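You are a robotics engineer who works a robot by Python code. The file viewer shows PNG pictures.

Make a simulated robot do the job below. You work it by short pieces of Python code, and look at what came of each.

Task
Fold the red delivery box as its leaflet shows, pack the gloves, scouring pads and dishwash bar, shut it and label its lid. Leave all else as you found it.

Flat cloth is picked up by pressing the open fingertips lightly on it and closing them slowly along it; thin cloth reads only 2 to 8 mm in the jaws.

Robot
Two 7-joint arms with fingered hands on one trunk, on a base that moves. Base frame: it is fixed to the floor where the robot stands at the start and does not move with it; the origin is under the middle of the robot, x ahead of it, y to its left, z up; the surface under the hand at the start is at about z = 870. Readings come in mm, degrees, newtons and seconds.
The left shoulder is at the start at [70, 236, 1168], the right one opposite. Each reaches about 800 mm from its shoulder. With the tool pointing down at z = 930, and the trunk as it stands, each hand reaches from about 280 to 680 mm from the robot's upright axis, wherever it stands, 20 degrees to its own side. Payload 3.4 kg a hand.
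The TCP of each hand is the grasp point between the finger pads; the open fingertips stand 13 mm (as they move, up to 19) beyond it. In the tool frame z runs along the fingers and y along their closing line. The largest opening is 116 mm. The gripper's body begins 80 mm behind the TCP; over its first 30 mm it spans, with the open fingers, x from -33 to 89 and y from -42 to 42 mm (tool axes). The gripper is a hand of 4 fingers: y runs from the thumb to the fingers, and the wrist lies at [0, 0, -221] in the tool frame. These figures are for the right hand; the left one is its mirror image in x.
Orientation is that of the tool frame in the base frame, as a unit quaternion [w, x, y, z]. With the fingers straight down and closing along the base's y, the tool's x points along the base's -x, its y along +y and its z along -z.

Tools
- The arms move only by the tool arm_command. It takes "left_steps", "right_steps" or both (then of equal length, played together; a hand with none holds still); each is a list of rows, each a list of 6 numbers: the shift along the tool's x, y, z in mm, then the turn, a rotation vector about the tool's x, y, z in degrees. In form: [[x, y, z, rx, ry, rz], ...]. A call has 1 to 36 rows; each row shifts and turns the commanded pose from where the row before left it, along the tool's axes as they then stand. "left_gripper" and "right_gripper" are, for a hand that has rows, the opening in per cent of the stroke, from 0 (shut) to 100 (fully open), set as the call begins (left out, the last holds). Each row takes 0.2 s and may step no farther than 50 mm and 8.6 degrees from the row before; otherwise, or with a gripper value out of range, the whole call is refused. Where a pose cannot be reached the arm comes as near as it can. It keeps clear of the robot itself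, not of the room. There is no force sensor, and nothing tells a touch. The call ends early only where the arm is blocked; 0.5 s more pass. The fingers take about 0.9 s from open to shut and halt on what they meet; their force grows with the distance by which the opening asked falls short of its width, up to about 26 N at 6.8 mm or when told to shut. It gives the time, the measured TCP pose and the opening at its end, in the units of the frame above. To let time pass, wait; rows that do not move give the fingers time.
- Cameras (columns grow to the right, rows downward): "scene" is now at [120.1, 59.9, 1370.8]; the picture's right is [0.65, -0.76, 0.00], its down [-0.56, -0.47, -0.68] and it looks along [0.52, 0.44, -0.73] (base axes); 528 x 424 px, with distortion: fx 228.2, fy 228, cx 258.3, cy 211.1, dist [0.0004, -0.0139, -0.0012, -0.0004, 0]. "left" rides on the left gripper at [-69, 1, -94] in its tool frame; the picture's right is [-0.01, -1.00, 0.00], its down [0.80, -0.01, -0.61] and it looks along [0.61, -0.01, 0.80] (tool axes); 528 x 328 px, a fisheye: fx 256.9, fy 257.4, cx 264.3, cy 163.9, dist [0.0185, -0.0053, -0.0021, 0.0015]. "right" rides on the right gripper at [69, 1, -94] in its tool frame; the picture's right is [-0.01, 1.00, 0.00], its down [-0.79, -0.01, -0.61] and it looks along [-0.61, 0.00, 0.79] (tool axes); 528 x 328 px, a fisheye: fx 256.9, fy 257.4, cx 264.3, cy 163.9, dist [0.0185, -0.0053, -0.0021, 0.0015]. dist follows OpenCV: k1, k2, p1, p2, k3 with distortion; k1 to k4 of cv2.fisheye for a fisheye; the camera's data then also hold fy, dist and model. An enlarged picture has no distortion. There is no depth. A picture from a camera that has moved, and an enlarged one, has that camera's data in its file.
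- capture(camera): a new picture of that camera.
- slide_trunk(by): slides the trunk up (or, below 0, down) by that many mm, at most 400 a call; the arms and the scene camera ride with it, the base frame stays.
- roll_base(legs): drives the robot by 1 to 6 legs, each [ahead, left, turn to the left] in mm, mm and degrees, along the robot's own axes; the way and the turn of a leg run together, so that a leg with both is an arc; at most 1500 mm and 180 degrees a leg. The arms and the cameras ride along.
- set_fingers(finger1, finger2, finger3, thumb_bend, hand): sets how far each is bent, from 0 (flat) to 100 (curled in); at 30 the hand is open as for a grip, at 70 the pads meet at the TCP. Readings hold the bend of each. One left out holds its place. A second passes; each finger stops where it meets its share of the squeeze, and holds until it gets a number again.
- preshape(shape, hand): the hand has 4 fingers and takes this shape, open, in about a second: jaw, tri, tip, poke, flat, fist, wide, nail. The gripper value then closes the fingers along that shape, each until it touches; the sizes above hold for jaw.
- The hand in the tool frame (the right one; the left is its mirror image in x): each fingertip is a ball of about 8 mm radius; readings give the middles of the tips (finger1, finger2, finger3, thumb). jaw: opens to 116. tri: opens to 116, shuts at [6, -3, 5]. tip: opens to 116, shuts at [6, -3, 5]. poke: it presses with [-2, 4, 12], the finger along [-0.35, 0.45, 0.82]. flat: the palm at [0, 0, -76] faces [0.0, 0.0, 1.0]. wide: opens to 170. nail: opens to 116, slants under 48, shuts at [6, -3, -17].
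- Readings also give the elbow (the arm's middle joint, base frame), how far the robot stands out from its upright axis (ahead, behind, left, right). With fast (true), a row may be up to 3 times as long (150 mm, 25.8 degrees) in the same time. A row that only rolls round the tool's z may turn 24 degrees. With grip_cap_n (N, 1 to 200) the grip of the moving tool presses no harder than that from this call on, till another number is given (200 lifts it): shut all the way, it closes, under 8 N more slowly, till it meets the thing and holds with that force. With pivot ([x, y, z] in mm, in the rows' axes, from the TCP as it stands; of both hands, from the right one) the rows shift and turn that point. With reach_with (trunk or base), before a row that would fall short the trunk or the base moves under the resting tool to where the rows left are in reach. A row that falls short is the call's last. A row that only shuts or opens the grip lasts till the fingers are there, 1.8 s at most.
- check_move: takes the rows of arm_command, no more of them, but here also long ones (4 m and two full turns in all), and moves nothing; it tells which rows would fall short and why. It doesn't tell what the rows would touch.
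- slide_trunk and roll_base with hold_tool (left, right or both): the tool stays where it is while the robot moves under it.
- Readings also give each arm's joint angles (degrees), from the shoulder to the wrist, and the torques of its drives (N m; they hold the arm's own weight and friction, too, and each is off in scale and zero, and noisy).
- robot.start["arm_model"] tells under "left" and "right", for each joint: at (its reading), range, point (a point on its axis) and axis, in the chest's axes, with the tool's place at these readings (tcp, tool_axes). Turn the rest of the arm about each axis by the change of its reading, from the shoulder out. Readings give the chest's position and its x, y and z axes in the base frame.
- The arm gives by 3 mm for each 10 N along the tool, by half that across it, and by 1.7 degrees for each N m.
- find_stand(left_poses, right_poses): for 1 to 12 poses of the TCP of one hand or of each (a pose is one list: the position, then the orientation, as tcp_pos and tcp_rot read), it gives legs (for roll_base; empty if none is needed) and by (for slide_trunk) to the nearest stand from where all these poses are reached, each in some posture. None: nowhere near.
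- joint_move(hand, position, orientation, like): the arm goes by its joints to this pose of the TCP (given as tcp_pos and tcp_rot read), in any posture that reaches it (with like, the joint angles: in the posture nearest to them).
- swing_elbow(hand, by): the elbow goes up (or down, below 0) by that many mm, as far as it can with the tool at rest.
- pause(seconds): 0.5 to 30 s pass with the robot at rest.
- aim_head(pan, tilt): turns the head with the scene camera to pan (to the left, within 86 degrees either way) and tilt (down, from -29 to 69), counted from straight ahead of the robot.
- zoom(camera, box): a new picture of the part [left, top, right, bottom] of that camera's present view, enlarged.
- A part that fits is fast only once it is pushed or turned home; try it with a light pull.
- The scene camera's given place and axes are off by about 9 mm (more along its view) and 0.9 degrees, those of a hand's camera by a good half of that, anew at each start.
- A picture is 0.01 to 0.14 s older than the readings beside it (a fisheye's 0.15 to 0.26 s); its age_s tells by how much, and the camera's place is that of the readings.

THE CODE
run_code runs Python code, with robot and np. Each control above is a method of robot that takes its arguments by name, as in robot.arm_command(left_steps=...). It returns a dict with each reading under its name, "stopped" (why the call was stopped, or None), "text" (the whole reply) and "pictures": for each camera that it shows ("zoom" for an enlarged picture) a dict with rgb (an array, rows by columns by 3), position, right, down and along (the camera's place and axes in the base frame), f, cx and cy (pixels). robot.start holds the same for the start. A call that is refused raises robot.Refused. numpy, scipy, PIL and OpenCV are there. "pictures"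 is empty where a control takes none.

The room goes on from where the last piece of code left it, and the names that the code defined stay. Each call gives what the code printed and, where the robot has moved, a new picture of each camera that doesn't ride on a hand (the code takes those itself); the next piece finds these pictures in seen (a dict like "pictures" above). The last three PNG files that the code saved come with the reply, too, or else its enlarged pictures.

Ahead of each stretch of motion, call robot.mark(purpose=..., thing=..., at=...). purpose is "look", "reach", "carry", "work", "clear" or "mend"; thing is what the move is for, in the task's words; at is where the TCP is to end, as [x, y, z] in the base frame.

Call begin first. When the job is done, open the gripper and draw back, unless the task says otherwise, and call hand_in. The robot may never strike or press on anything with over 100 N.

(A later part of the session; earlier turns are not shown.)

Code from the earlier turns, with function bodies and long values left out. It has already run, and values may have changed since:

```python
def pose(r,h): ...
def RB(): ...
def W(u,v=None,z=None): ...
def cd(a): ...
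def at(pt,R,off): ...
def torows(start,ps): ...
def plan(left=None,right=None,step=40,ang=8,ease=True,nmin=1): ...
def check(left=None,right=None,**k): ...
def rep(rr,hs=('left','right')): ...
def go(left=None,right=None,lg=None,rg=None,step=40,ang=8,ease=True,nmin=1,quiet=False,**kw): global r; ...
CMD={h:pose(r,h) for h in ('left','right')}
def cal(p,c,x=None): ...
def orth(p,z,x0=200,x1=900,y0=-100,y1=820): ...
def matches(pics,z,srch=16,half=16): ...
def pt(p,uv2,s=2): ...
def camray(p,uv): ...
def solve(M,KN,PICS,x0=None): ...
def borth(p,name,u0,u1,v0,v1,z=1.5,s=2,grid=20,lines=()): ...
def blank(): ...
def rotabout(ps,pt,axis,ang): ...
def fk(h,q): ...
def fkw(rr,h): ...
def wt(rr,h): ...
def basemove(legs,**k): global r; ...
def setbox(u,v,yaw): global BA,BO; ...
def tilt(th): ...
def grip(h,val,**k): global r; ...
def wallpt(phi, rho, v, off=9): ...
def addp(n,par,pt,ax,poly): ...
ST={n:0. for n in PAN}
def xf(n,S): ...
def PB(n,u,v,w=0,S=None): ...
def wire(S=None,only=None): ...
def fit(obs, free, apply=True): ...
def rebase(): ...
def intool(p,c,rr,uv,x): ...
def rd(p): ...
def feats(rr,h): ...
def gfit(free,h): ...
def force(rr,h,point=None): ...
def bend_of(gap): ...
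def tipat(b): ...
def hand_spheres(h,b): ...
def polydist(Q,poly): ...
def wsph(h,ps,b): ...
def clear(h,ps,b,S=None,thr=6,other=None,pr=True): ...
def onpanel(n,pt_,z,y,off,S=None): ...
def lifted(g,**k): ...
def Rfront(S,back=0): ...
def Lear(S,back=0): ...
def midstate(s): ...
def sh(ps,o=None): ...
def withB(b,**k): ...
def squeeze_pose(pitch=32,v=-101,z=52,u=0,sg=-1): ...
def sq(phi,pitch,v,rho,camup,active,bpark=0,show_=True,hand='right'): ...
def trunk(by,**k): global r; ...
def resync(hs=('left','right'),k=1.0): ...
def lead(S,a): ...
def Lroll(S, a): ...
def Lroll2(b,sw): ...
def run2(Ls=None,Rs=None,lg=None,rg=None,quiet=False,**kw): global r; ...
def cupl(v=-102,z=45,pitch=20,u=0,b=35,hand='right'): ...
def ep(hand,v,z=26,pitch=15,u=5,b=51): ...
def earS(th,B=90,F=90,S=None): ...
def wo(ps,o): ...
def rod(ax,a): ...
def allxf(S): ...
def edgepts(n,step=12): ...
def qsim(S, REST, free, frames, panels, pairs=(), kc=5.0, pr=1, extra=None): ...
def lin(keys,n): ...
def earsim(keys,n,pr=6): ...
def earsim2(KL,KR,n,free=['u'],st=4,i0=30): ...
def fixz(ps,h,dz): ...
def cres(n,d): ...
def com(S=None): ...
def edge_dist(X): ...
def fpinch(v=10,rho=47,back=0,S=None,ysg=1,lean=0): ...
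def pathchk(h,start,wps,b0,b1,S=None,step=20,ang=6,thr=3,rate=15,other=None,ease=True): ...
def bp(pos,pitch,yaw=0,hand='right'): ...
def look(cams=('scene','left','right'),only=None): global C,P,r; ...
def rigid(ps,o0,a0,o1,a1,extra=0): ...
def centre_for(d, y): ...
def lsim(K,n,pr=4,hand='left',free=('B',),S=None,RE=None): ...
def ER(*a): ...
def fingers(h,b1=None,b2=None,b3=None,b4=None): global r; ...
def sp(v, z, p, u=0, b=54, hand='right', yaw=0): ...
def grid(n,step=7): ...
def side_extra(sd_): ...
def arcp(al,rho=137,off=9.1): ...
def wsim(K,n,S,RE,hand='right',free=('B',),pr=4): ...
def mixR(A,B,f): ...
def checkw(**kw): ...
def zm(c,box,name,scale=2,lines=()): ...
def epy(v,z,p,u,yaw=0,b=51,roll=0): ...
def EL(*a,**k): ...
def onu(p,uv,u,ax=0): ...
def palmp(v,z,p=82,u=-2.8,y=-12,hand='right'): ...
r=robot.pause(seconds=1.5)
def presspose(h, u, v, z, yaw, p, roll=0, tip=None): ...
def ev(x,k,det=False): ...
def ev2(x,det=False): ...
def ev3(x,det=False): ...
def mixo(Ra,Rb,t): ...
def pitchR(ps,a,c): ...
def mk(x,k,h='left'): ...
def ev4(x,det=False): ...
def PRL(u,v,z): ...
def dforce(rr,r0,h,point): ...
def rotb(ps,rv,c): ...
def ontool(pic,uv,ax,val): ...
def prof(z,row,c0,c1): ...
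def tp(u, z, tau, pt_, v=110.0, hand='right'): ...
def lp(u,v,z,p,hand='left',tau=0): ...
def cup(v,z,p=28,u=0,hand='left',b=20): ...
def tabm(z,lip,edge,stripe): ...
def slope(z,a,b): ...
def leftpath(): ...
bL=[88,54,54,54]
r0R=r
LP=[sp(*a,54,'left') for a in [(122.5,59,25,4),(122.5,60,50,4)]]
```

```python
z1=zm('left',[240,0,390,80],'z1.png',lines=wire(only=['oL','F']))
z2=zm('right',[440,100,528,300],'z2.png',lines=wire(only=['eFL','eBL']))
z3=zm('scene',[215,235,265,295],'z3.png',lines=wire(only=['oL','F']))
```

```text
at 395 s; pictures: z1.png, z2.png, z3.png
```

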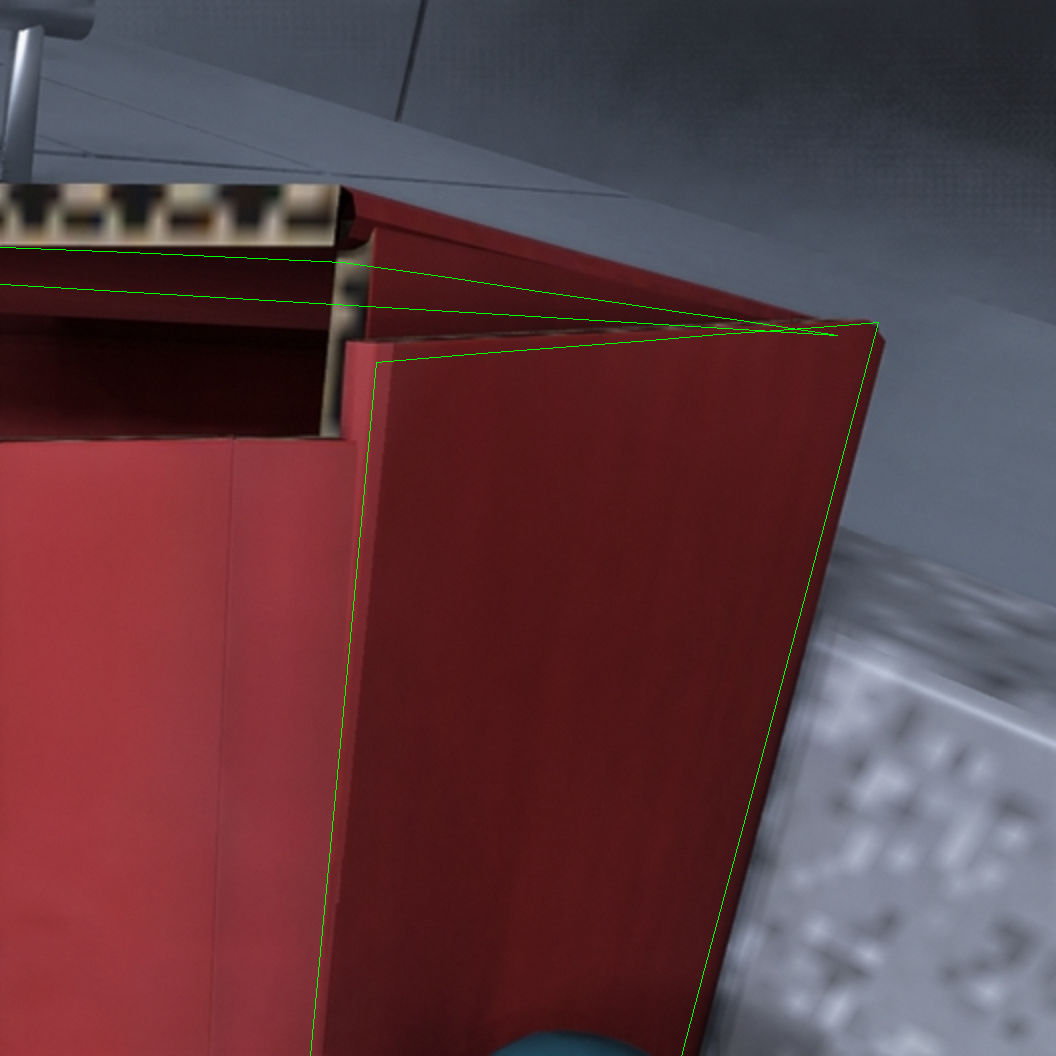

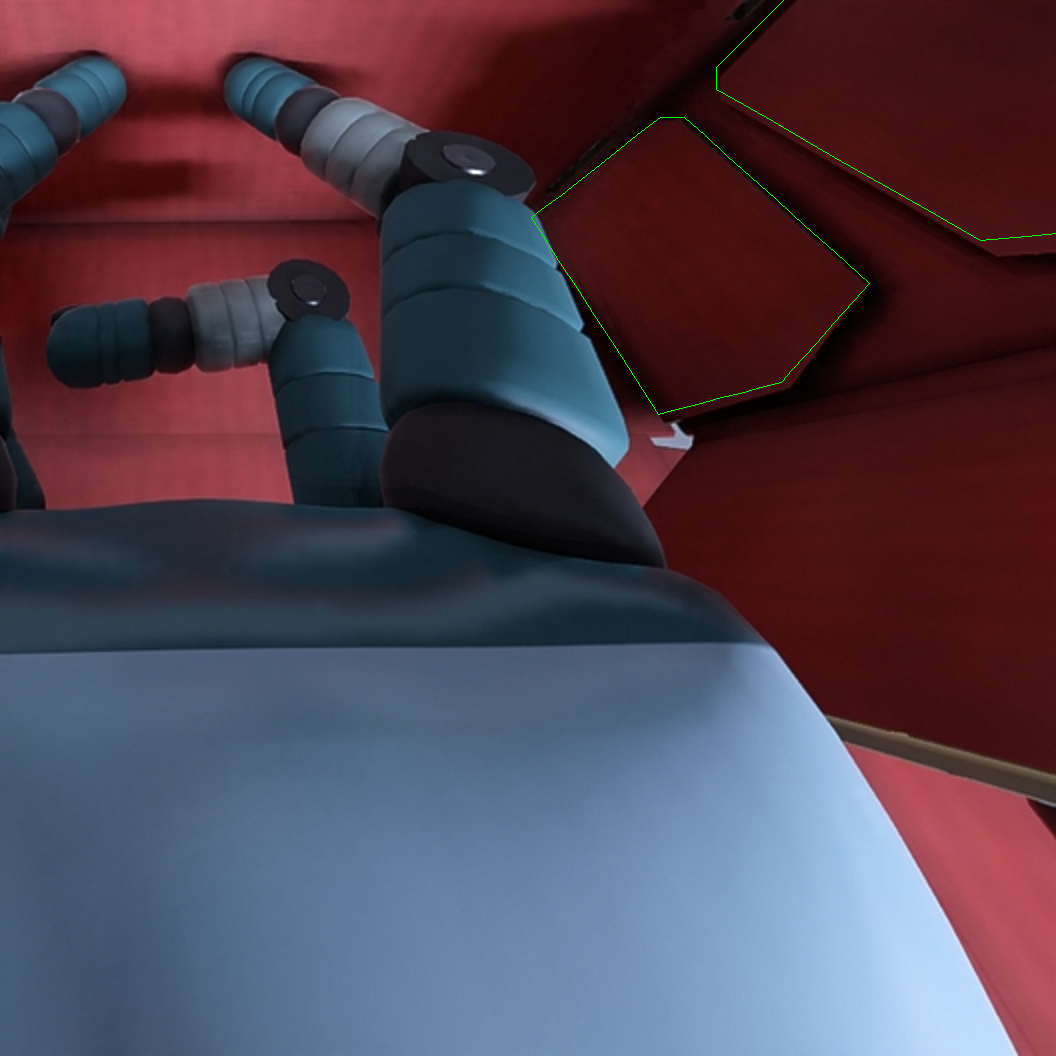

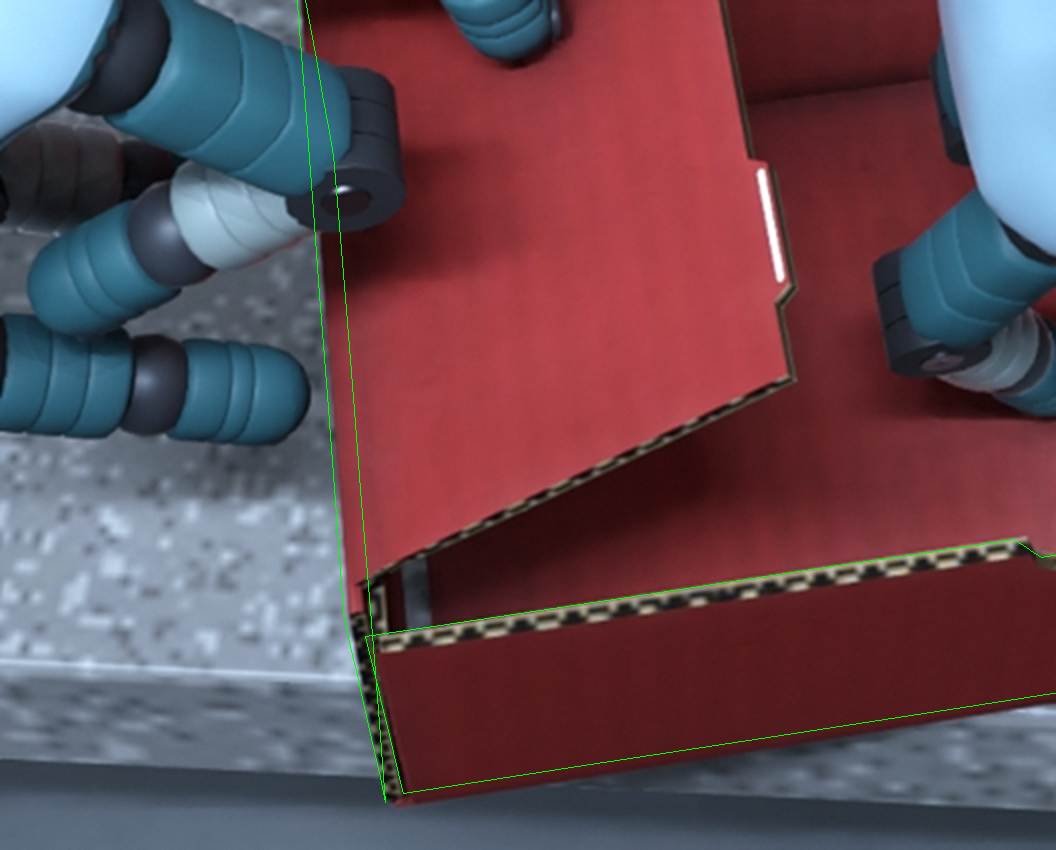

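```python
r1L=r
LP=[sp(*a,54,'left') for a in [(122.5,59,70,4),(122.5,54,82,4),(122.5,46,90,4)]]
go(left=LP,ang=6,step=12)
print('right dF',dforce(r,r0R,'right',(19,0,10)))
look(('left','right'),only=())
z2=zm('right',[440,20,528,260],'z2.png')
```

```text
t 397.6 rows 8
left tcp [ 0.3 91.9 51. ] err [-3.7  0.4  0. ] [-0.2 -0.4  0.6] w 32.5 bend [100.0, 53.0, 54.0, 54.0] 
   tips [[-19.5, 113.5, 91.8], [20.0, 59.0, 50.3], [19.3, 123.7, 46.8], [-18.9, 123.4, 45.5]] 
   q [53.8, 29.2, -60.4, 110.1, 62.4, -108.2, -7.8] tau [8.02, 1.33, 3.85, 3.11, -0.07, -0.08, 0.12]
right dF [ -1.1  -1.1 -20.8]
at 398 s; pictures: scene, left.png, right.png, z2.png
```

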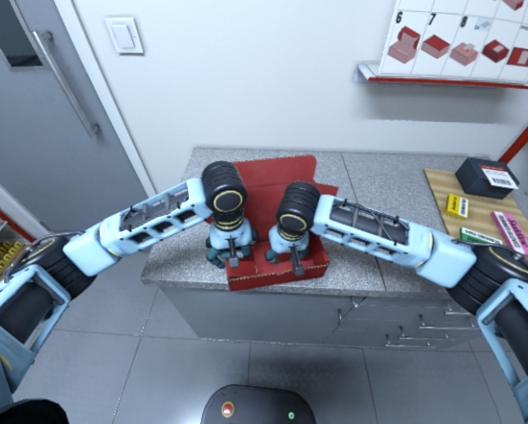

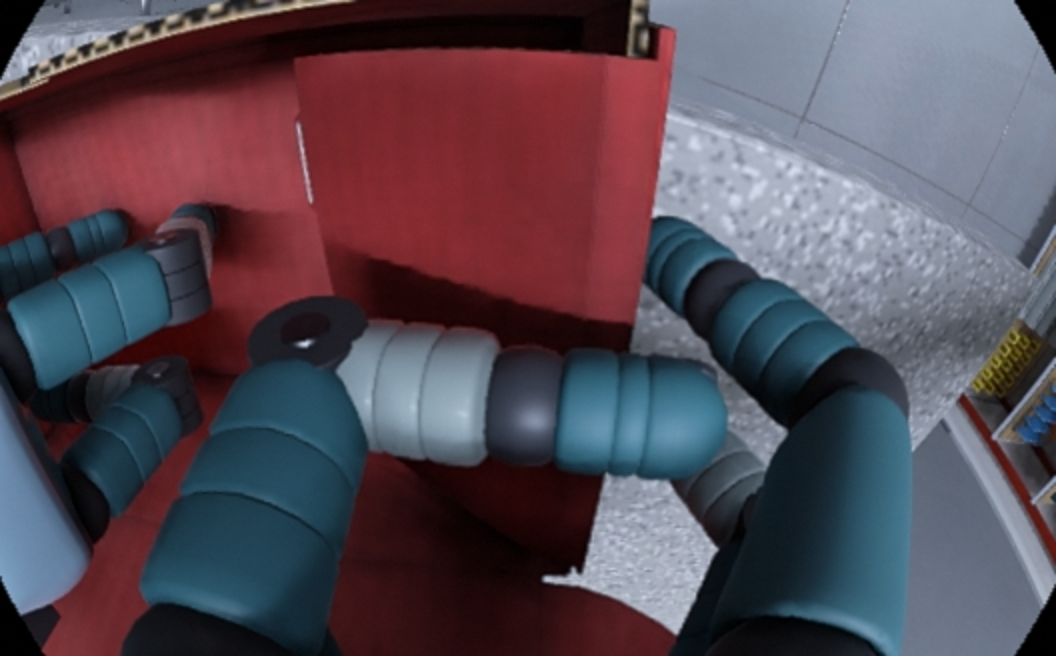

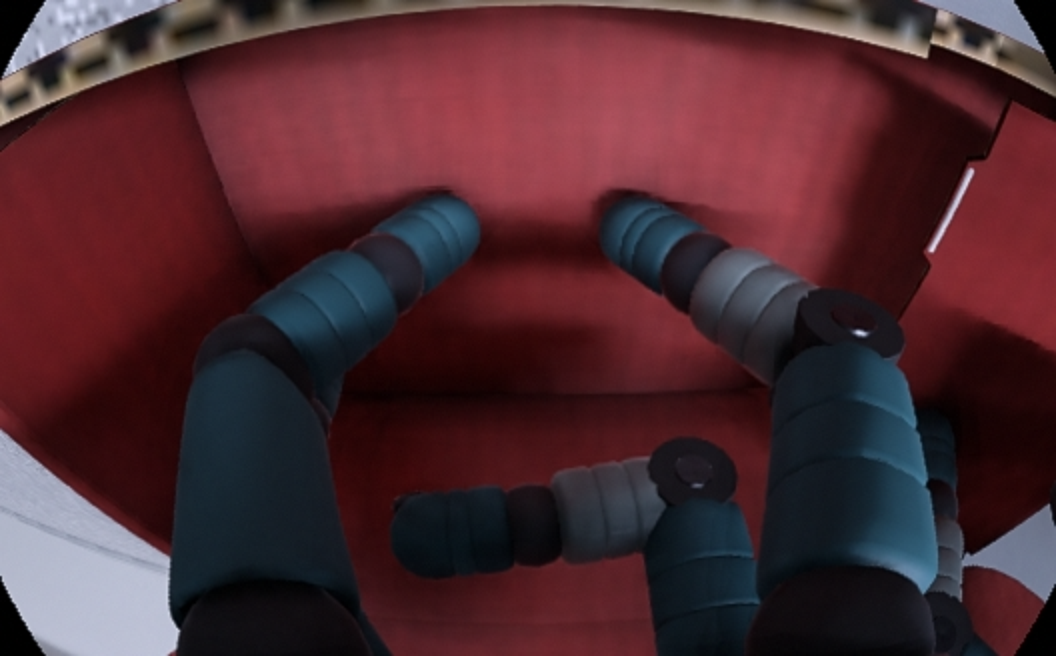

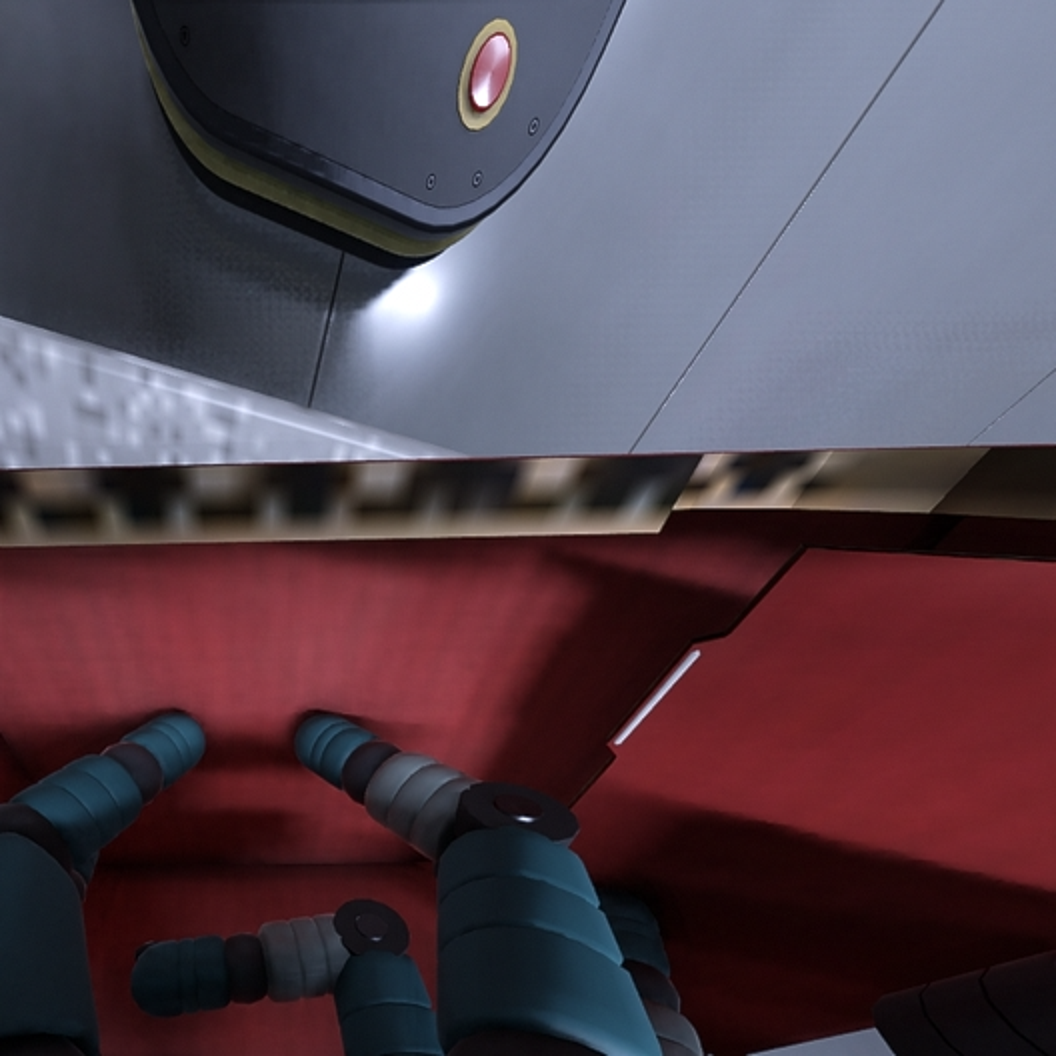

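```python
fingers('left',None,76,55,None)
if r['left_bend'][1]<71: fingers('left',None,76,55,None)
print('right dF',dforce(r,r0R,'right',(19,0,10)))
look(('left','right'),only=())
z2=zm('right',[450,40,528,190],'z2.png')
```

```text
t 398.5 None
left tcp [ 0.1 90.8 52.2] err [-3.9 -0.7  1.2] [-0.3 -0.4  0.6] w 32.5 bend [100.0, 55.0, 55.0, 54.0] 
   tips [[-19.7, 112.5, 92.9], [19.6, 60.6, 48.7], [18.4, 121.1, 47.0], [-19.1, 122.3, 46.6]] 
   q [53.8, 29.1, -60.4, 110.1, 62.3, -108.2, -7.8] tau [7.66, 1.31, 4.28, 2.92, -0.03, -0.28, 0.02]
t 399.4 None
left tcp [ 0.2 90.7 52.1] err [-3.8 -0.8  1.1] [-0.3 -0.4  0.6] w 32.5 bend [100.0, 57.0, 55.0, 54.0] 
   tips [[-19.6, 112.3, 92.8], [19.7, 64.7, 46.5], [18.4, 121.0, 46.9], [-19.0, 122.2, 46.5]] 
   q [53.8, 29.1, -60.4, 110.1, 62.3, -108.2, -7.8] tau [7.98, 1.11, 4.26, 3.02, -0.13, -0.35, 0.07]
right dF [ -1.2  -1.6 -20.7]
at 399 s; pictures: scene, left.png, right.png, z2.png
```

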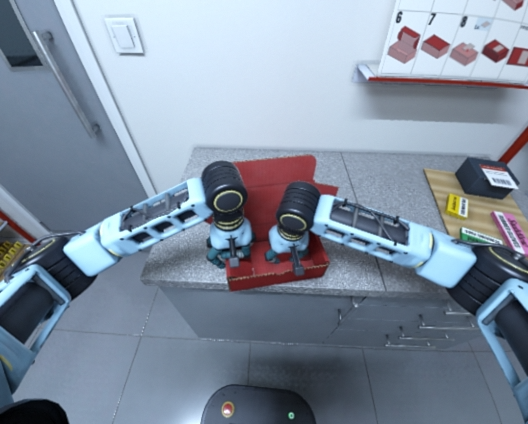

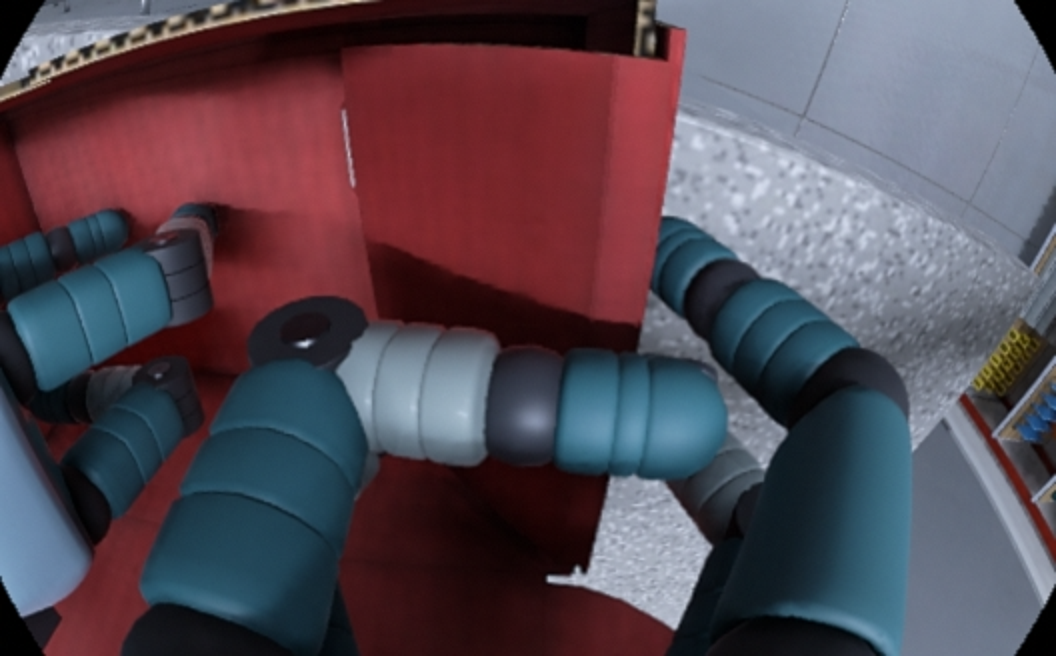

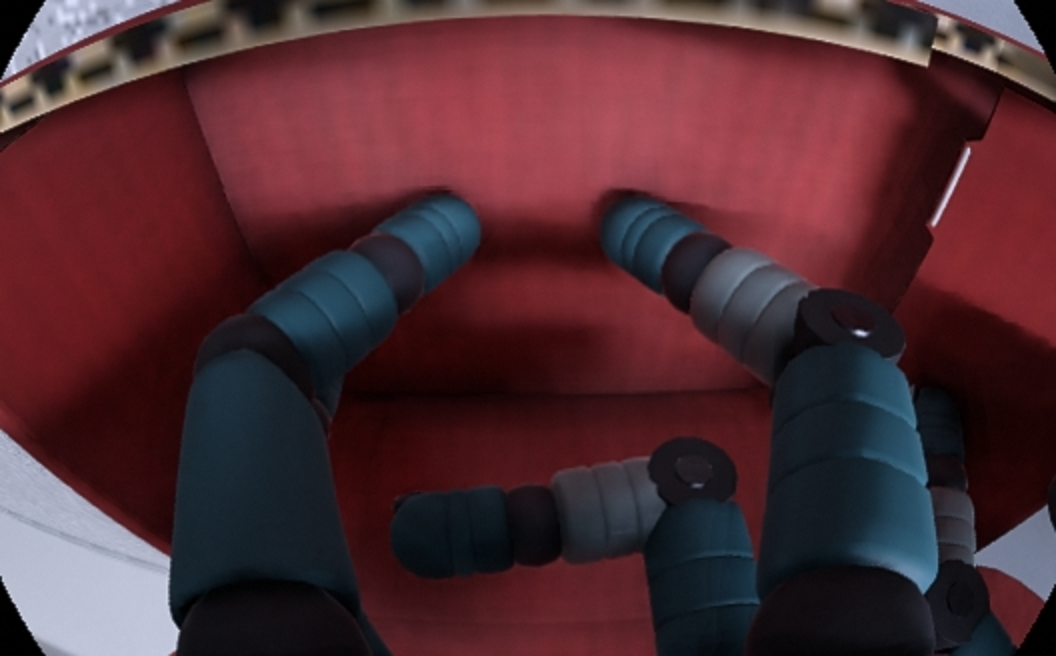

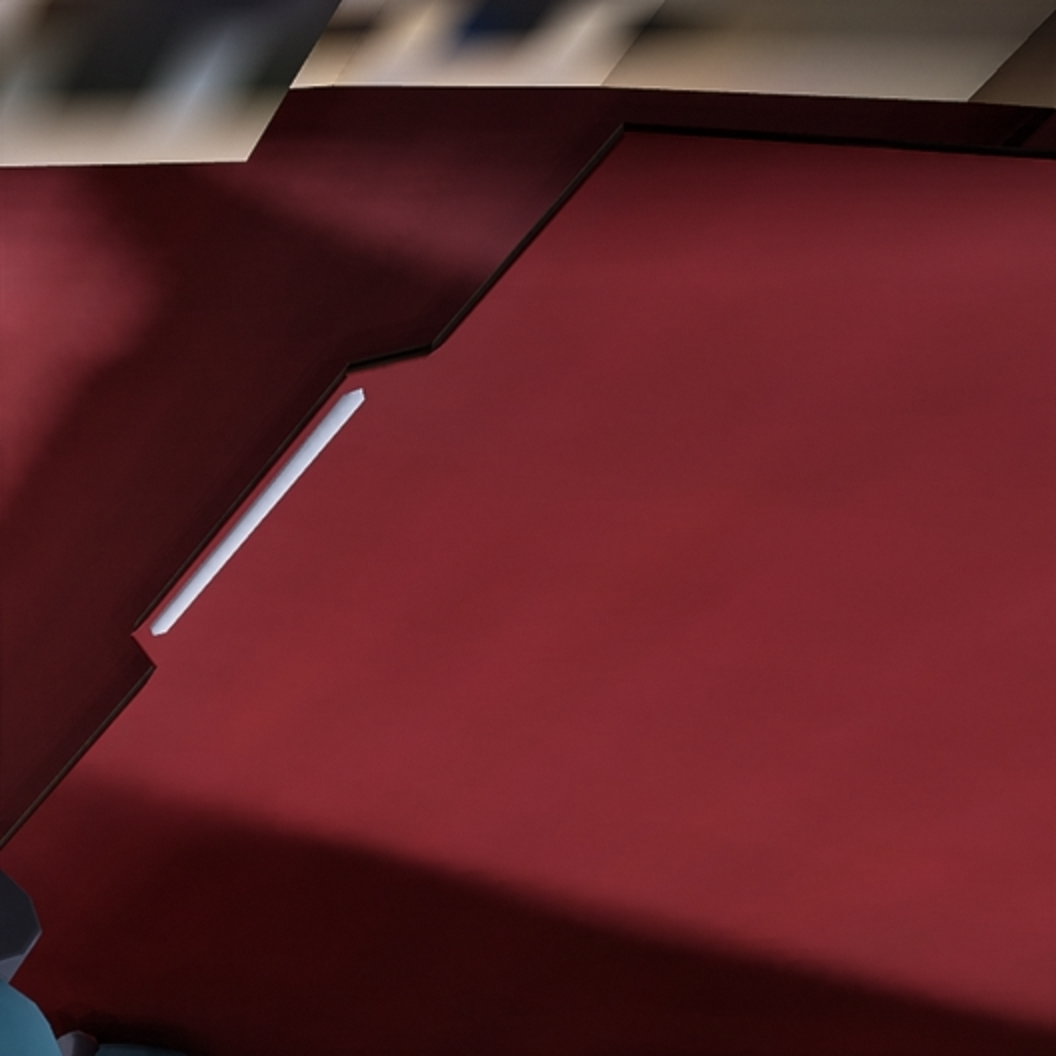

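```python
L0=CMD['left']
go(left=wo(L0,RB()@np.array([0,7,-3])),nmin=8,grip_cap_n=200)
print(r['left_shape'],'right dF',dforce(r,r0R,'right',(19,0,10)))
look(('left','right'),only=())
```

```text
t 401.3 rows 8
left tcp [-0.9 98.8 48.2] err [-4.9  0.3  0.2] [-0.3 -0.4  0.4] w 32.5 bend [100.0, 56.0, 55.0, 54.0] 
   tips [[-20.7, 120.5, 88.9], [18.0, 70.7, 41.7], [17.4, 129.0, 43.0], [-20.0, 130.3, 42.6]] 
   q [58.3, 32.8, -66.0, 110.9, 66.4, -103.4, -6.4] tau [8.1, 3.1, 4.99, 2.58, -0.19, -0.41, 0.01]
fingers right dF [ -1.1  -1.9 -20.6]
at 401 s; pictures: scene, left.png, right.png
```

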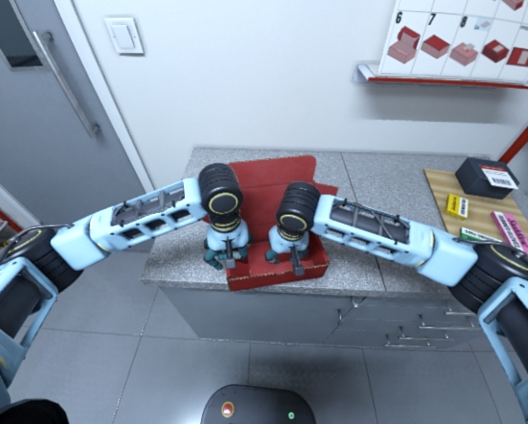

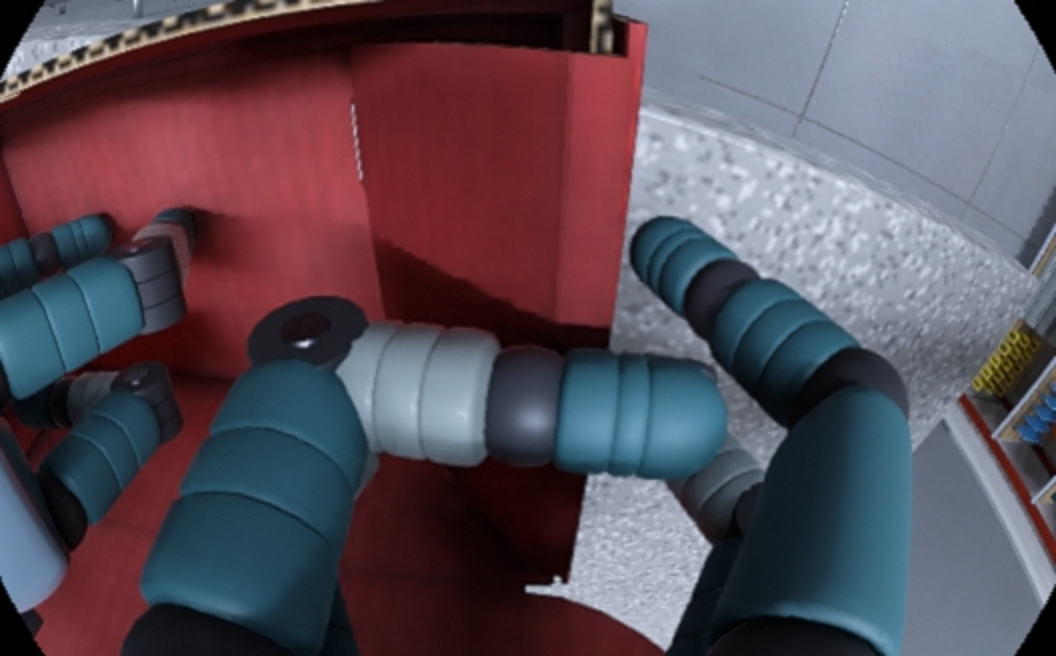

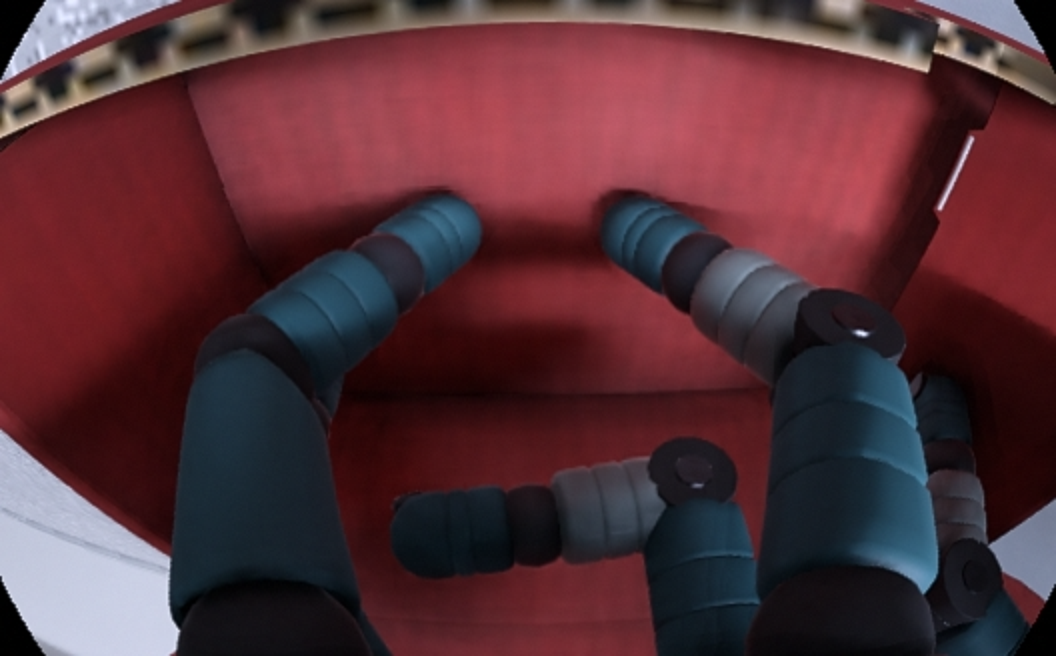

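```python
import inspect
look(only=())
rep(r)
zm('scene',[180,130,400,306],'z1.png')
print(ST)
```

```text
left tcp [-0.9 98.8 48.2] err [-4.9  0.3  0.2] [-0.3 -0.4  0.4] w 32.5 bend [100.0, 56.0, 55.0, 54.0] 
   tips [[-20.7, 120.5, 88.9], [18.0, 70.7, 41.7], [17.4, 129.0, 43.0], [-20.0, 130.3, 42.6]] 
   q [58.3, 32.8, -66.0, 110.9, 66.4, -103.4, -6.4] tau [8.1, 3.1, 4.99, 2.58, -0.19, -0.41, 0.01]
right tcp [  9.5 -33.7  19.1] err [-0.  -1.7  3. ] [-0.3  1.1 -0.1] w 25.5 bend [61.0, 100.0, 35.0, 63.0] 
   tips [[-8.5, -13.7, 11.3], [20.5, -53.8, 63.8], [30.1, -93.1, 18.3], [-9.4, -54.3, 10.3]] 
   q [64.2, 25.0, -77.9, 103.1, 57.8, -90.7, -29.7] tau [3.66, 3.02, 0.55, -0.91, 0.23, -0.64, 0.11]
{'base': 0.0, 'F': np.float64(86.07808294422978), 'B': 86, 'lid': np.float64(0.0026208040539332346), 'tuck': 0.0, 'eFL': 90, 'eBL': 90, 'oL': 90, 'sL': 0.0, 'iL': 0.0, 'fL': 0.0, 'eFR': 90, 'eBR': 90, 'oR': np.float64(90.38752184034317), 'sR': 84, 'iR': 96, 'fR': 0.0, 'u': 0.0, 'v': 0.0, 'yaw': 0.0, 'z': 0, 'pitch': 0, 'roll': 0}
at 401 s; pictures: left.png, right.png, z1.png
```

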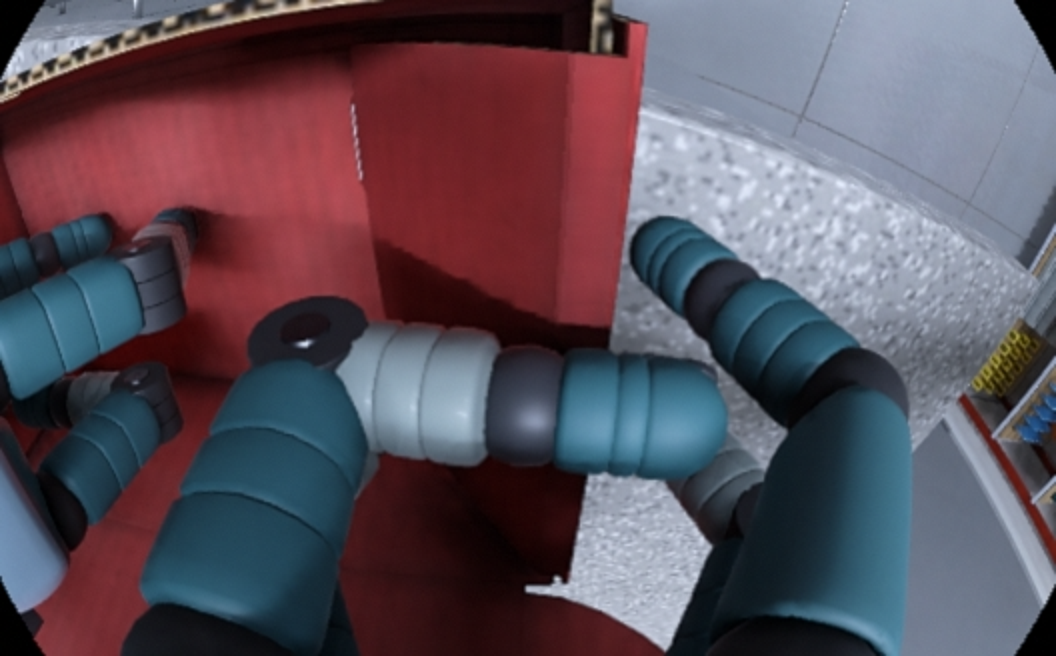

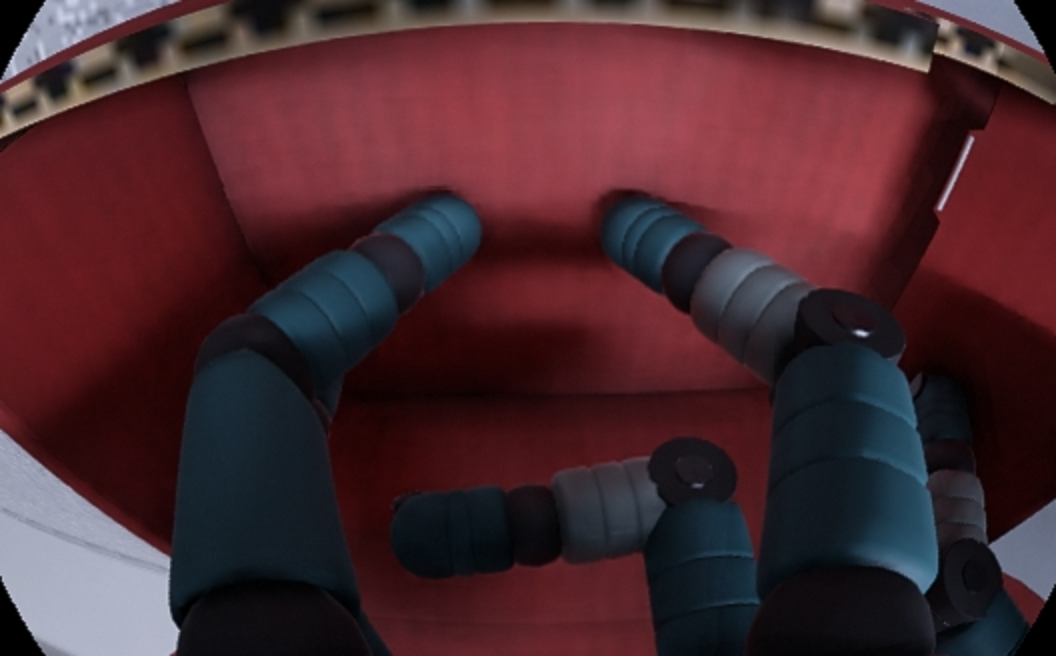

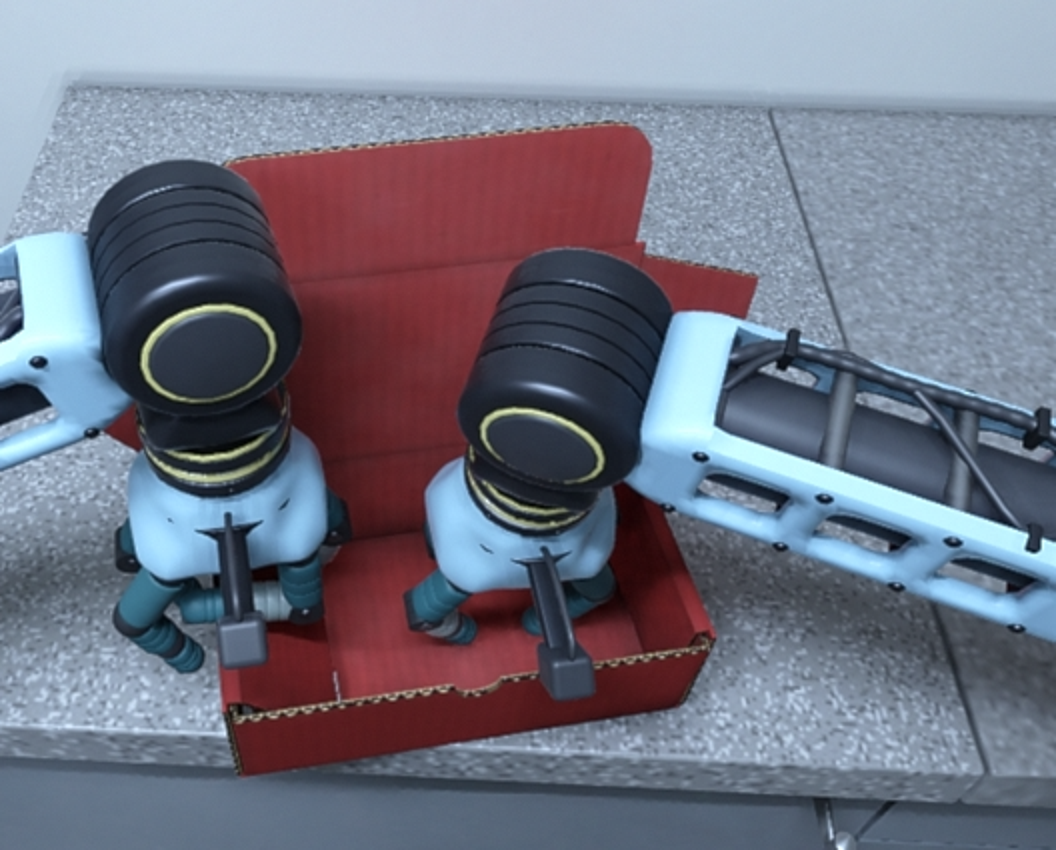

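```python
robot.mark(purpose='work',thing='left inner wall of the red box',at=W(0,110,49).tolist())
go(left=[wo(CMD['left'],RB()@np.array([0,11,1.]))],step=6)
fingers('left',None,67,63,None)
look(only=())
zm('right',[400,20,528,190],'z1.png')
```

```text
t 402.1 rows 2
left tcp [  1.7 108.8  48.3] err [-2.3 -0.7 -0.7] [-0.3 -0.4  0.4] w 32.5 bend [100.0, 55.0, 55.0, 54.0] 
   tips [[-18.1, 130.5, 89.0], [20.8, 79.9, 41.9], [20.0, 139.1, 43.1], [-17.4, 140.4, 42.7]] 
   q [57.7, 35.0, -65.4, 112.6, 66.7, -103.2, -6.9] tau [7.71, 2.82, 5.48, 2.49, -0.1, -0.56, 0.04]
t 403.0 None
left tcp [  1.7 109.2  48. ] err [-2.3 -0.3 -1. ] [-0.2 -0.3  0.4] w 32.5 bend [100.0, 59.0, 63.0, 54.0] 
   tips [[-18.0, 130.7, 88.8], [20.7, 86.8, 41.2], [20.8, 127.2, 43.3], [-17.4, 140.7, 42.5]] 
   q [57.7, 35.1, -65.4, 112.5, 66.7, -103.3, -7.0] tau [8.11, 2.31, 5.61, 2.42, -0.14, -0.6, 0.08]
at 403 s; pictures: scene, left.png, right.png, z1.png
```

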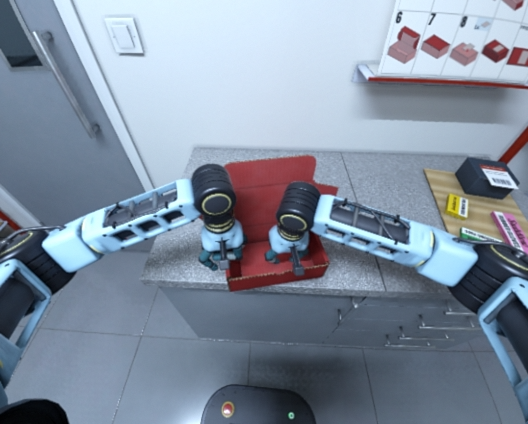

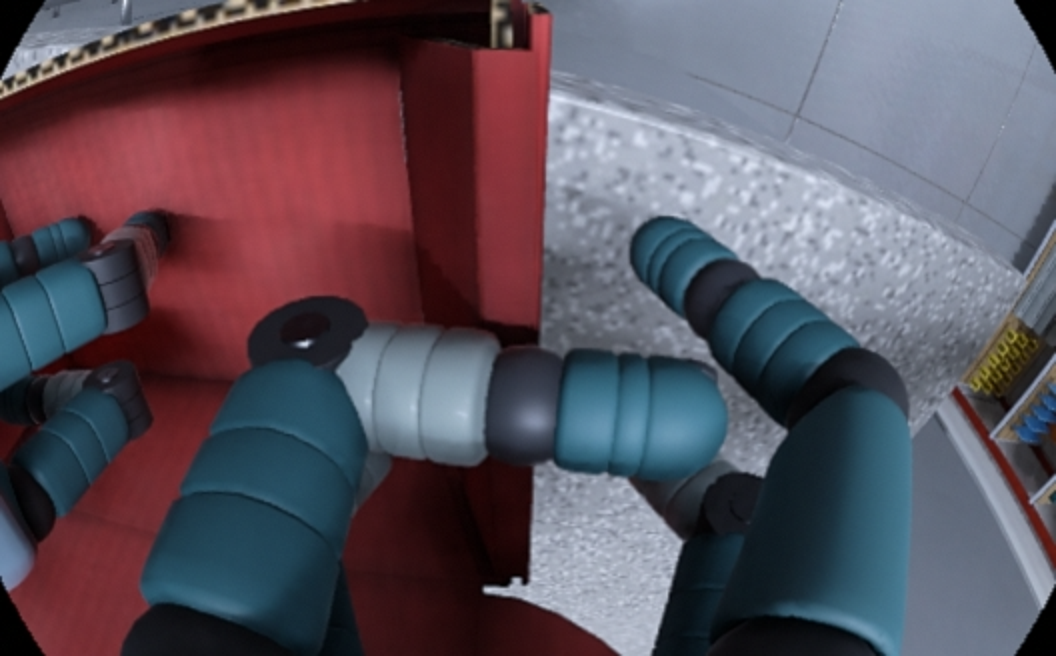

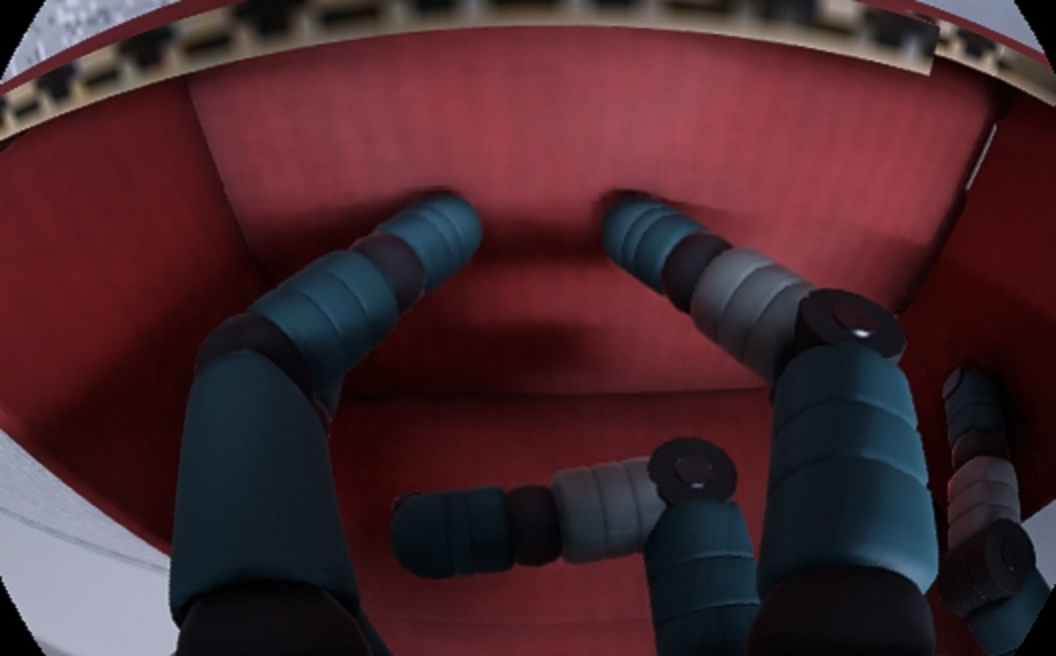

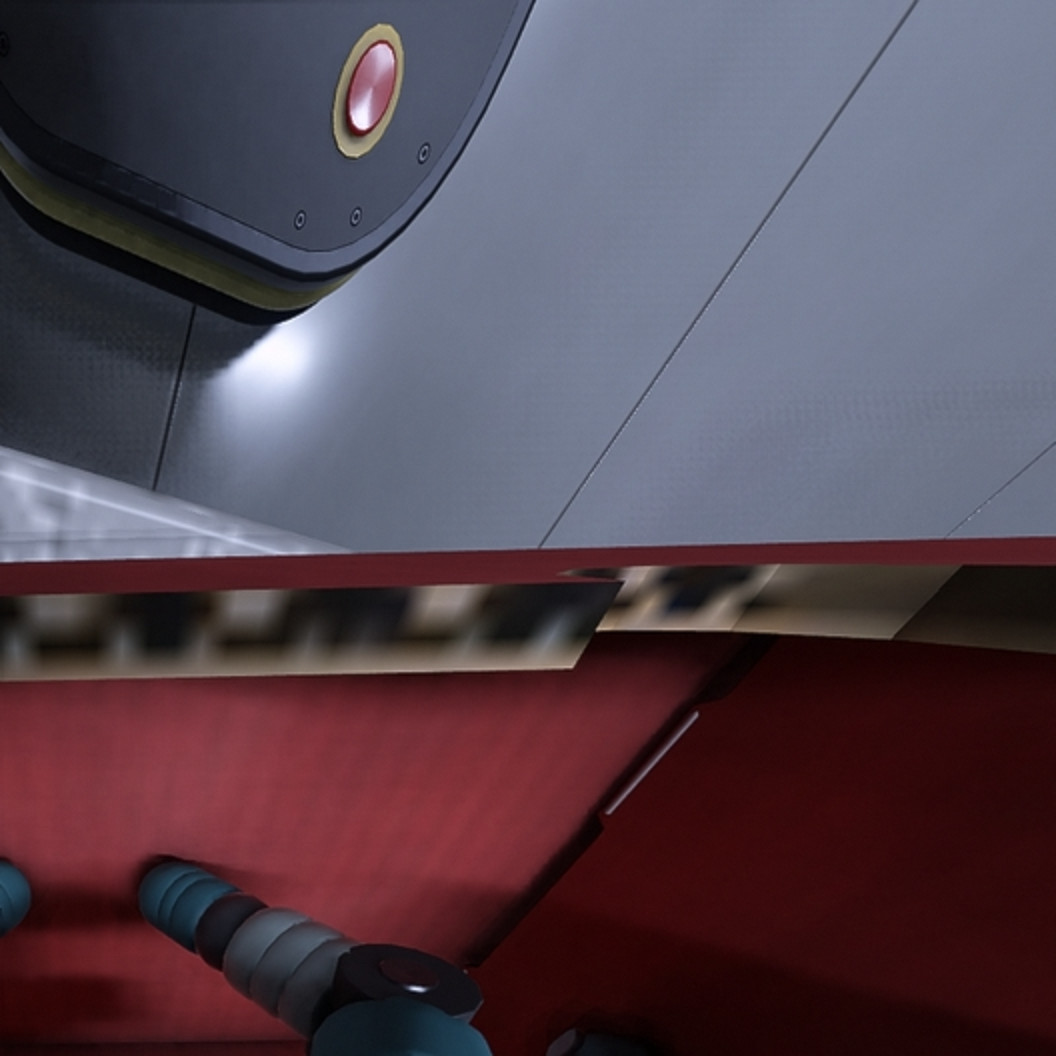

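```python
fingers('left',None,66,66,None)
look(only=())
zm('right',[450,50,528,190],'z1.png')
```

```text
t 403.9 None
left tcp [  1.7 108.3  47.9] err [-2.3 -1.2 -1.1] [-0.3 -0.4  0.3] w 32.5 bend [100.0, 61.0, 66.0, 54.0] 
   tips [[-18.0, 130.0, 88.6], [20.7, 87.3, 42.3], [21.4, 122.4, 42.2], [-17.4, 139.9, 42.3]] 
   q [57.7, 35.0, -65.4, 112.5, 66.7, -103.2, -7.0] tau [8.24, 3.44, 5.38, 2.51, -0.18, -0.92, 0.14]
at 404 s; pictures: scene, left.png, right.png, z1.png
```

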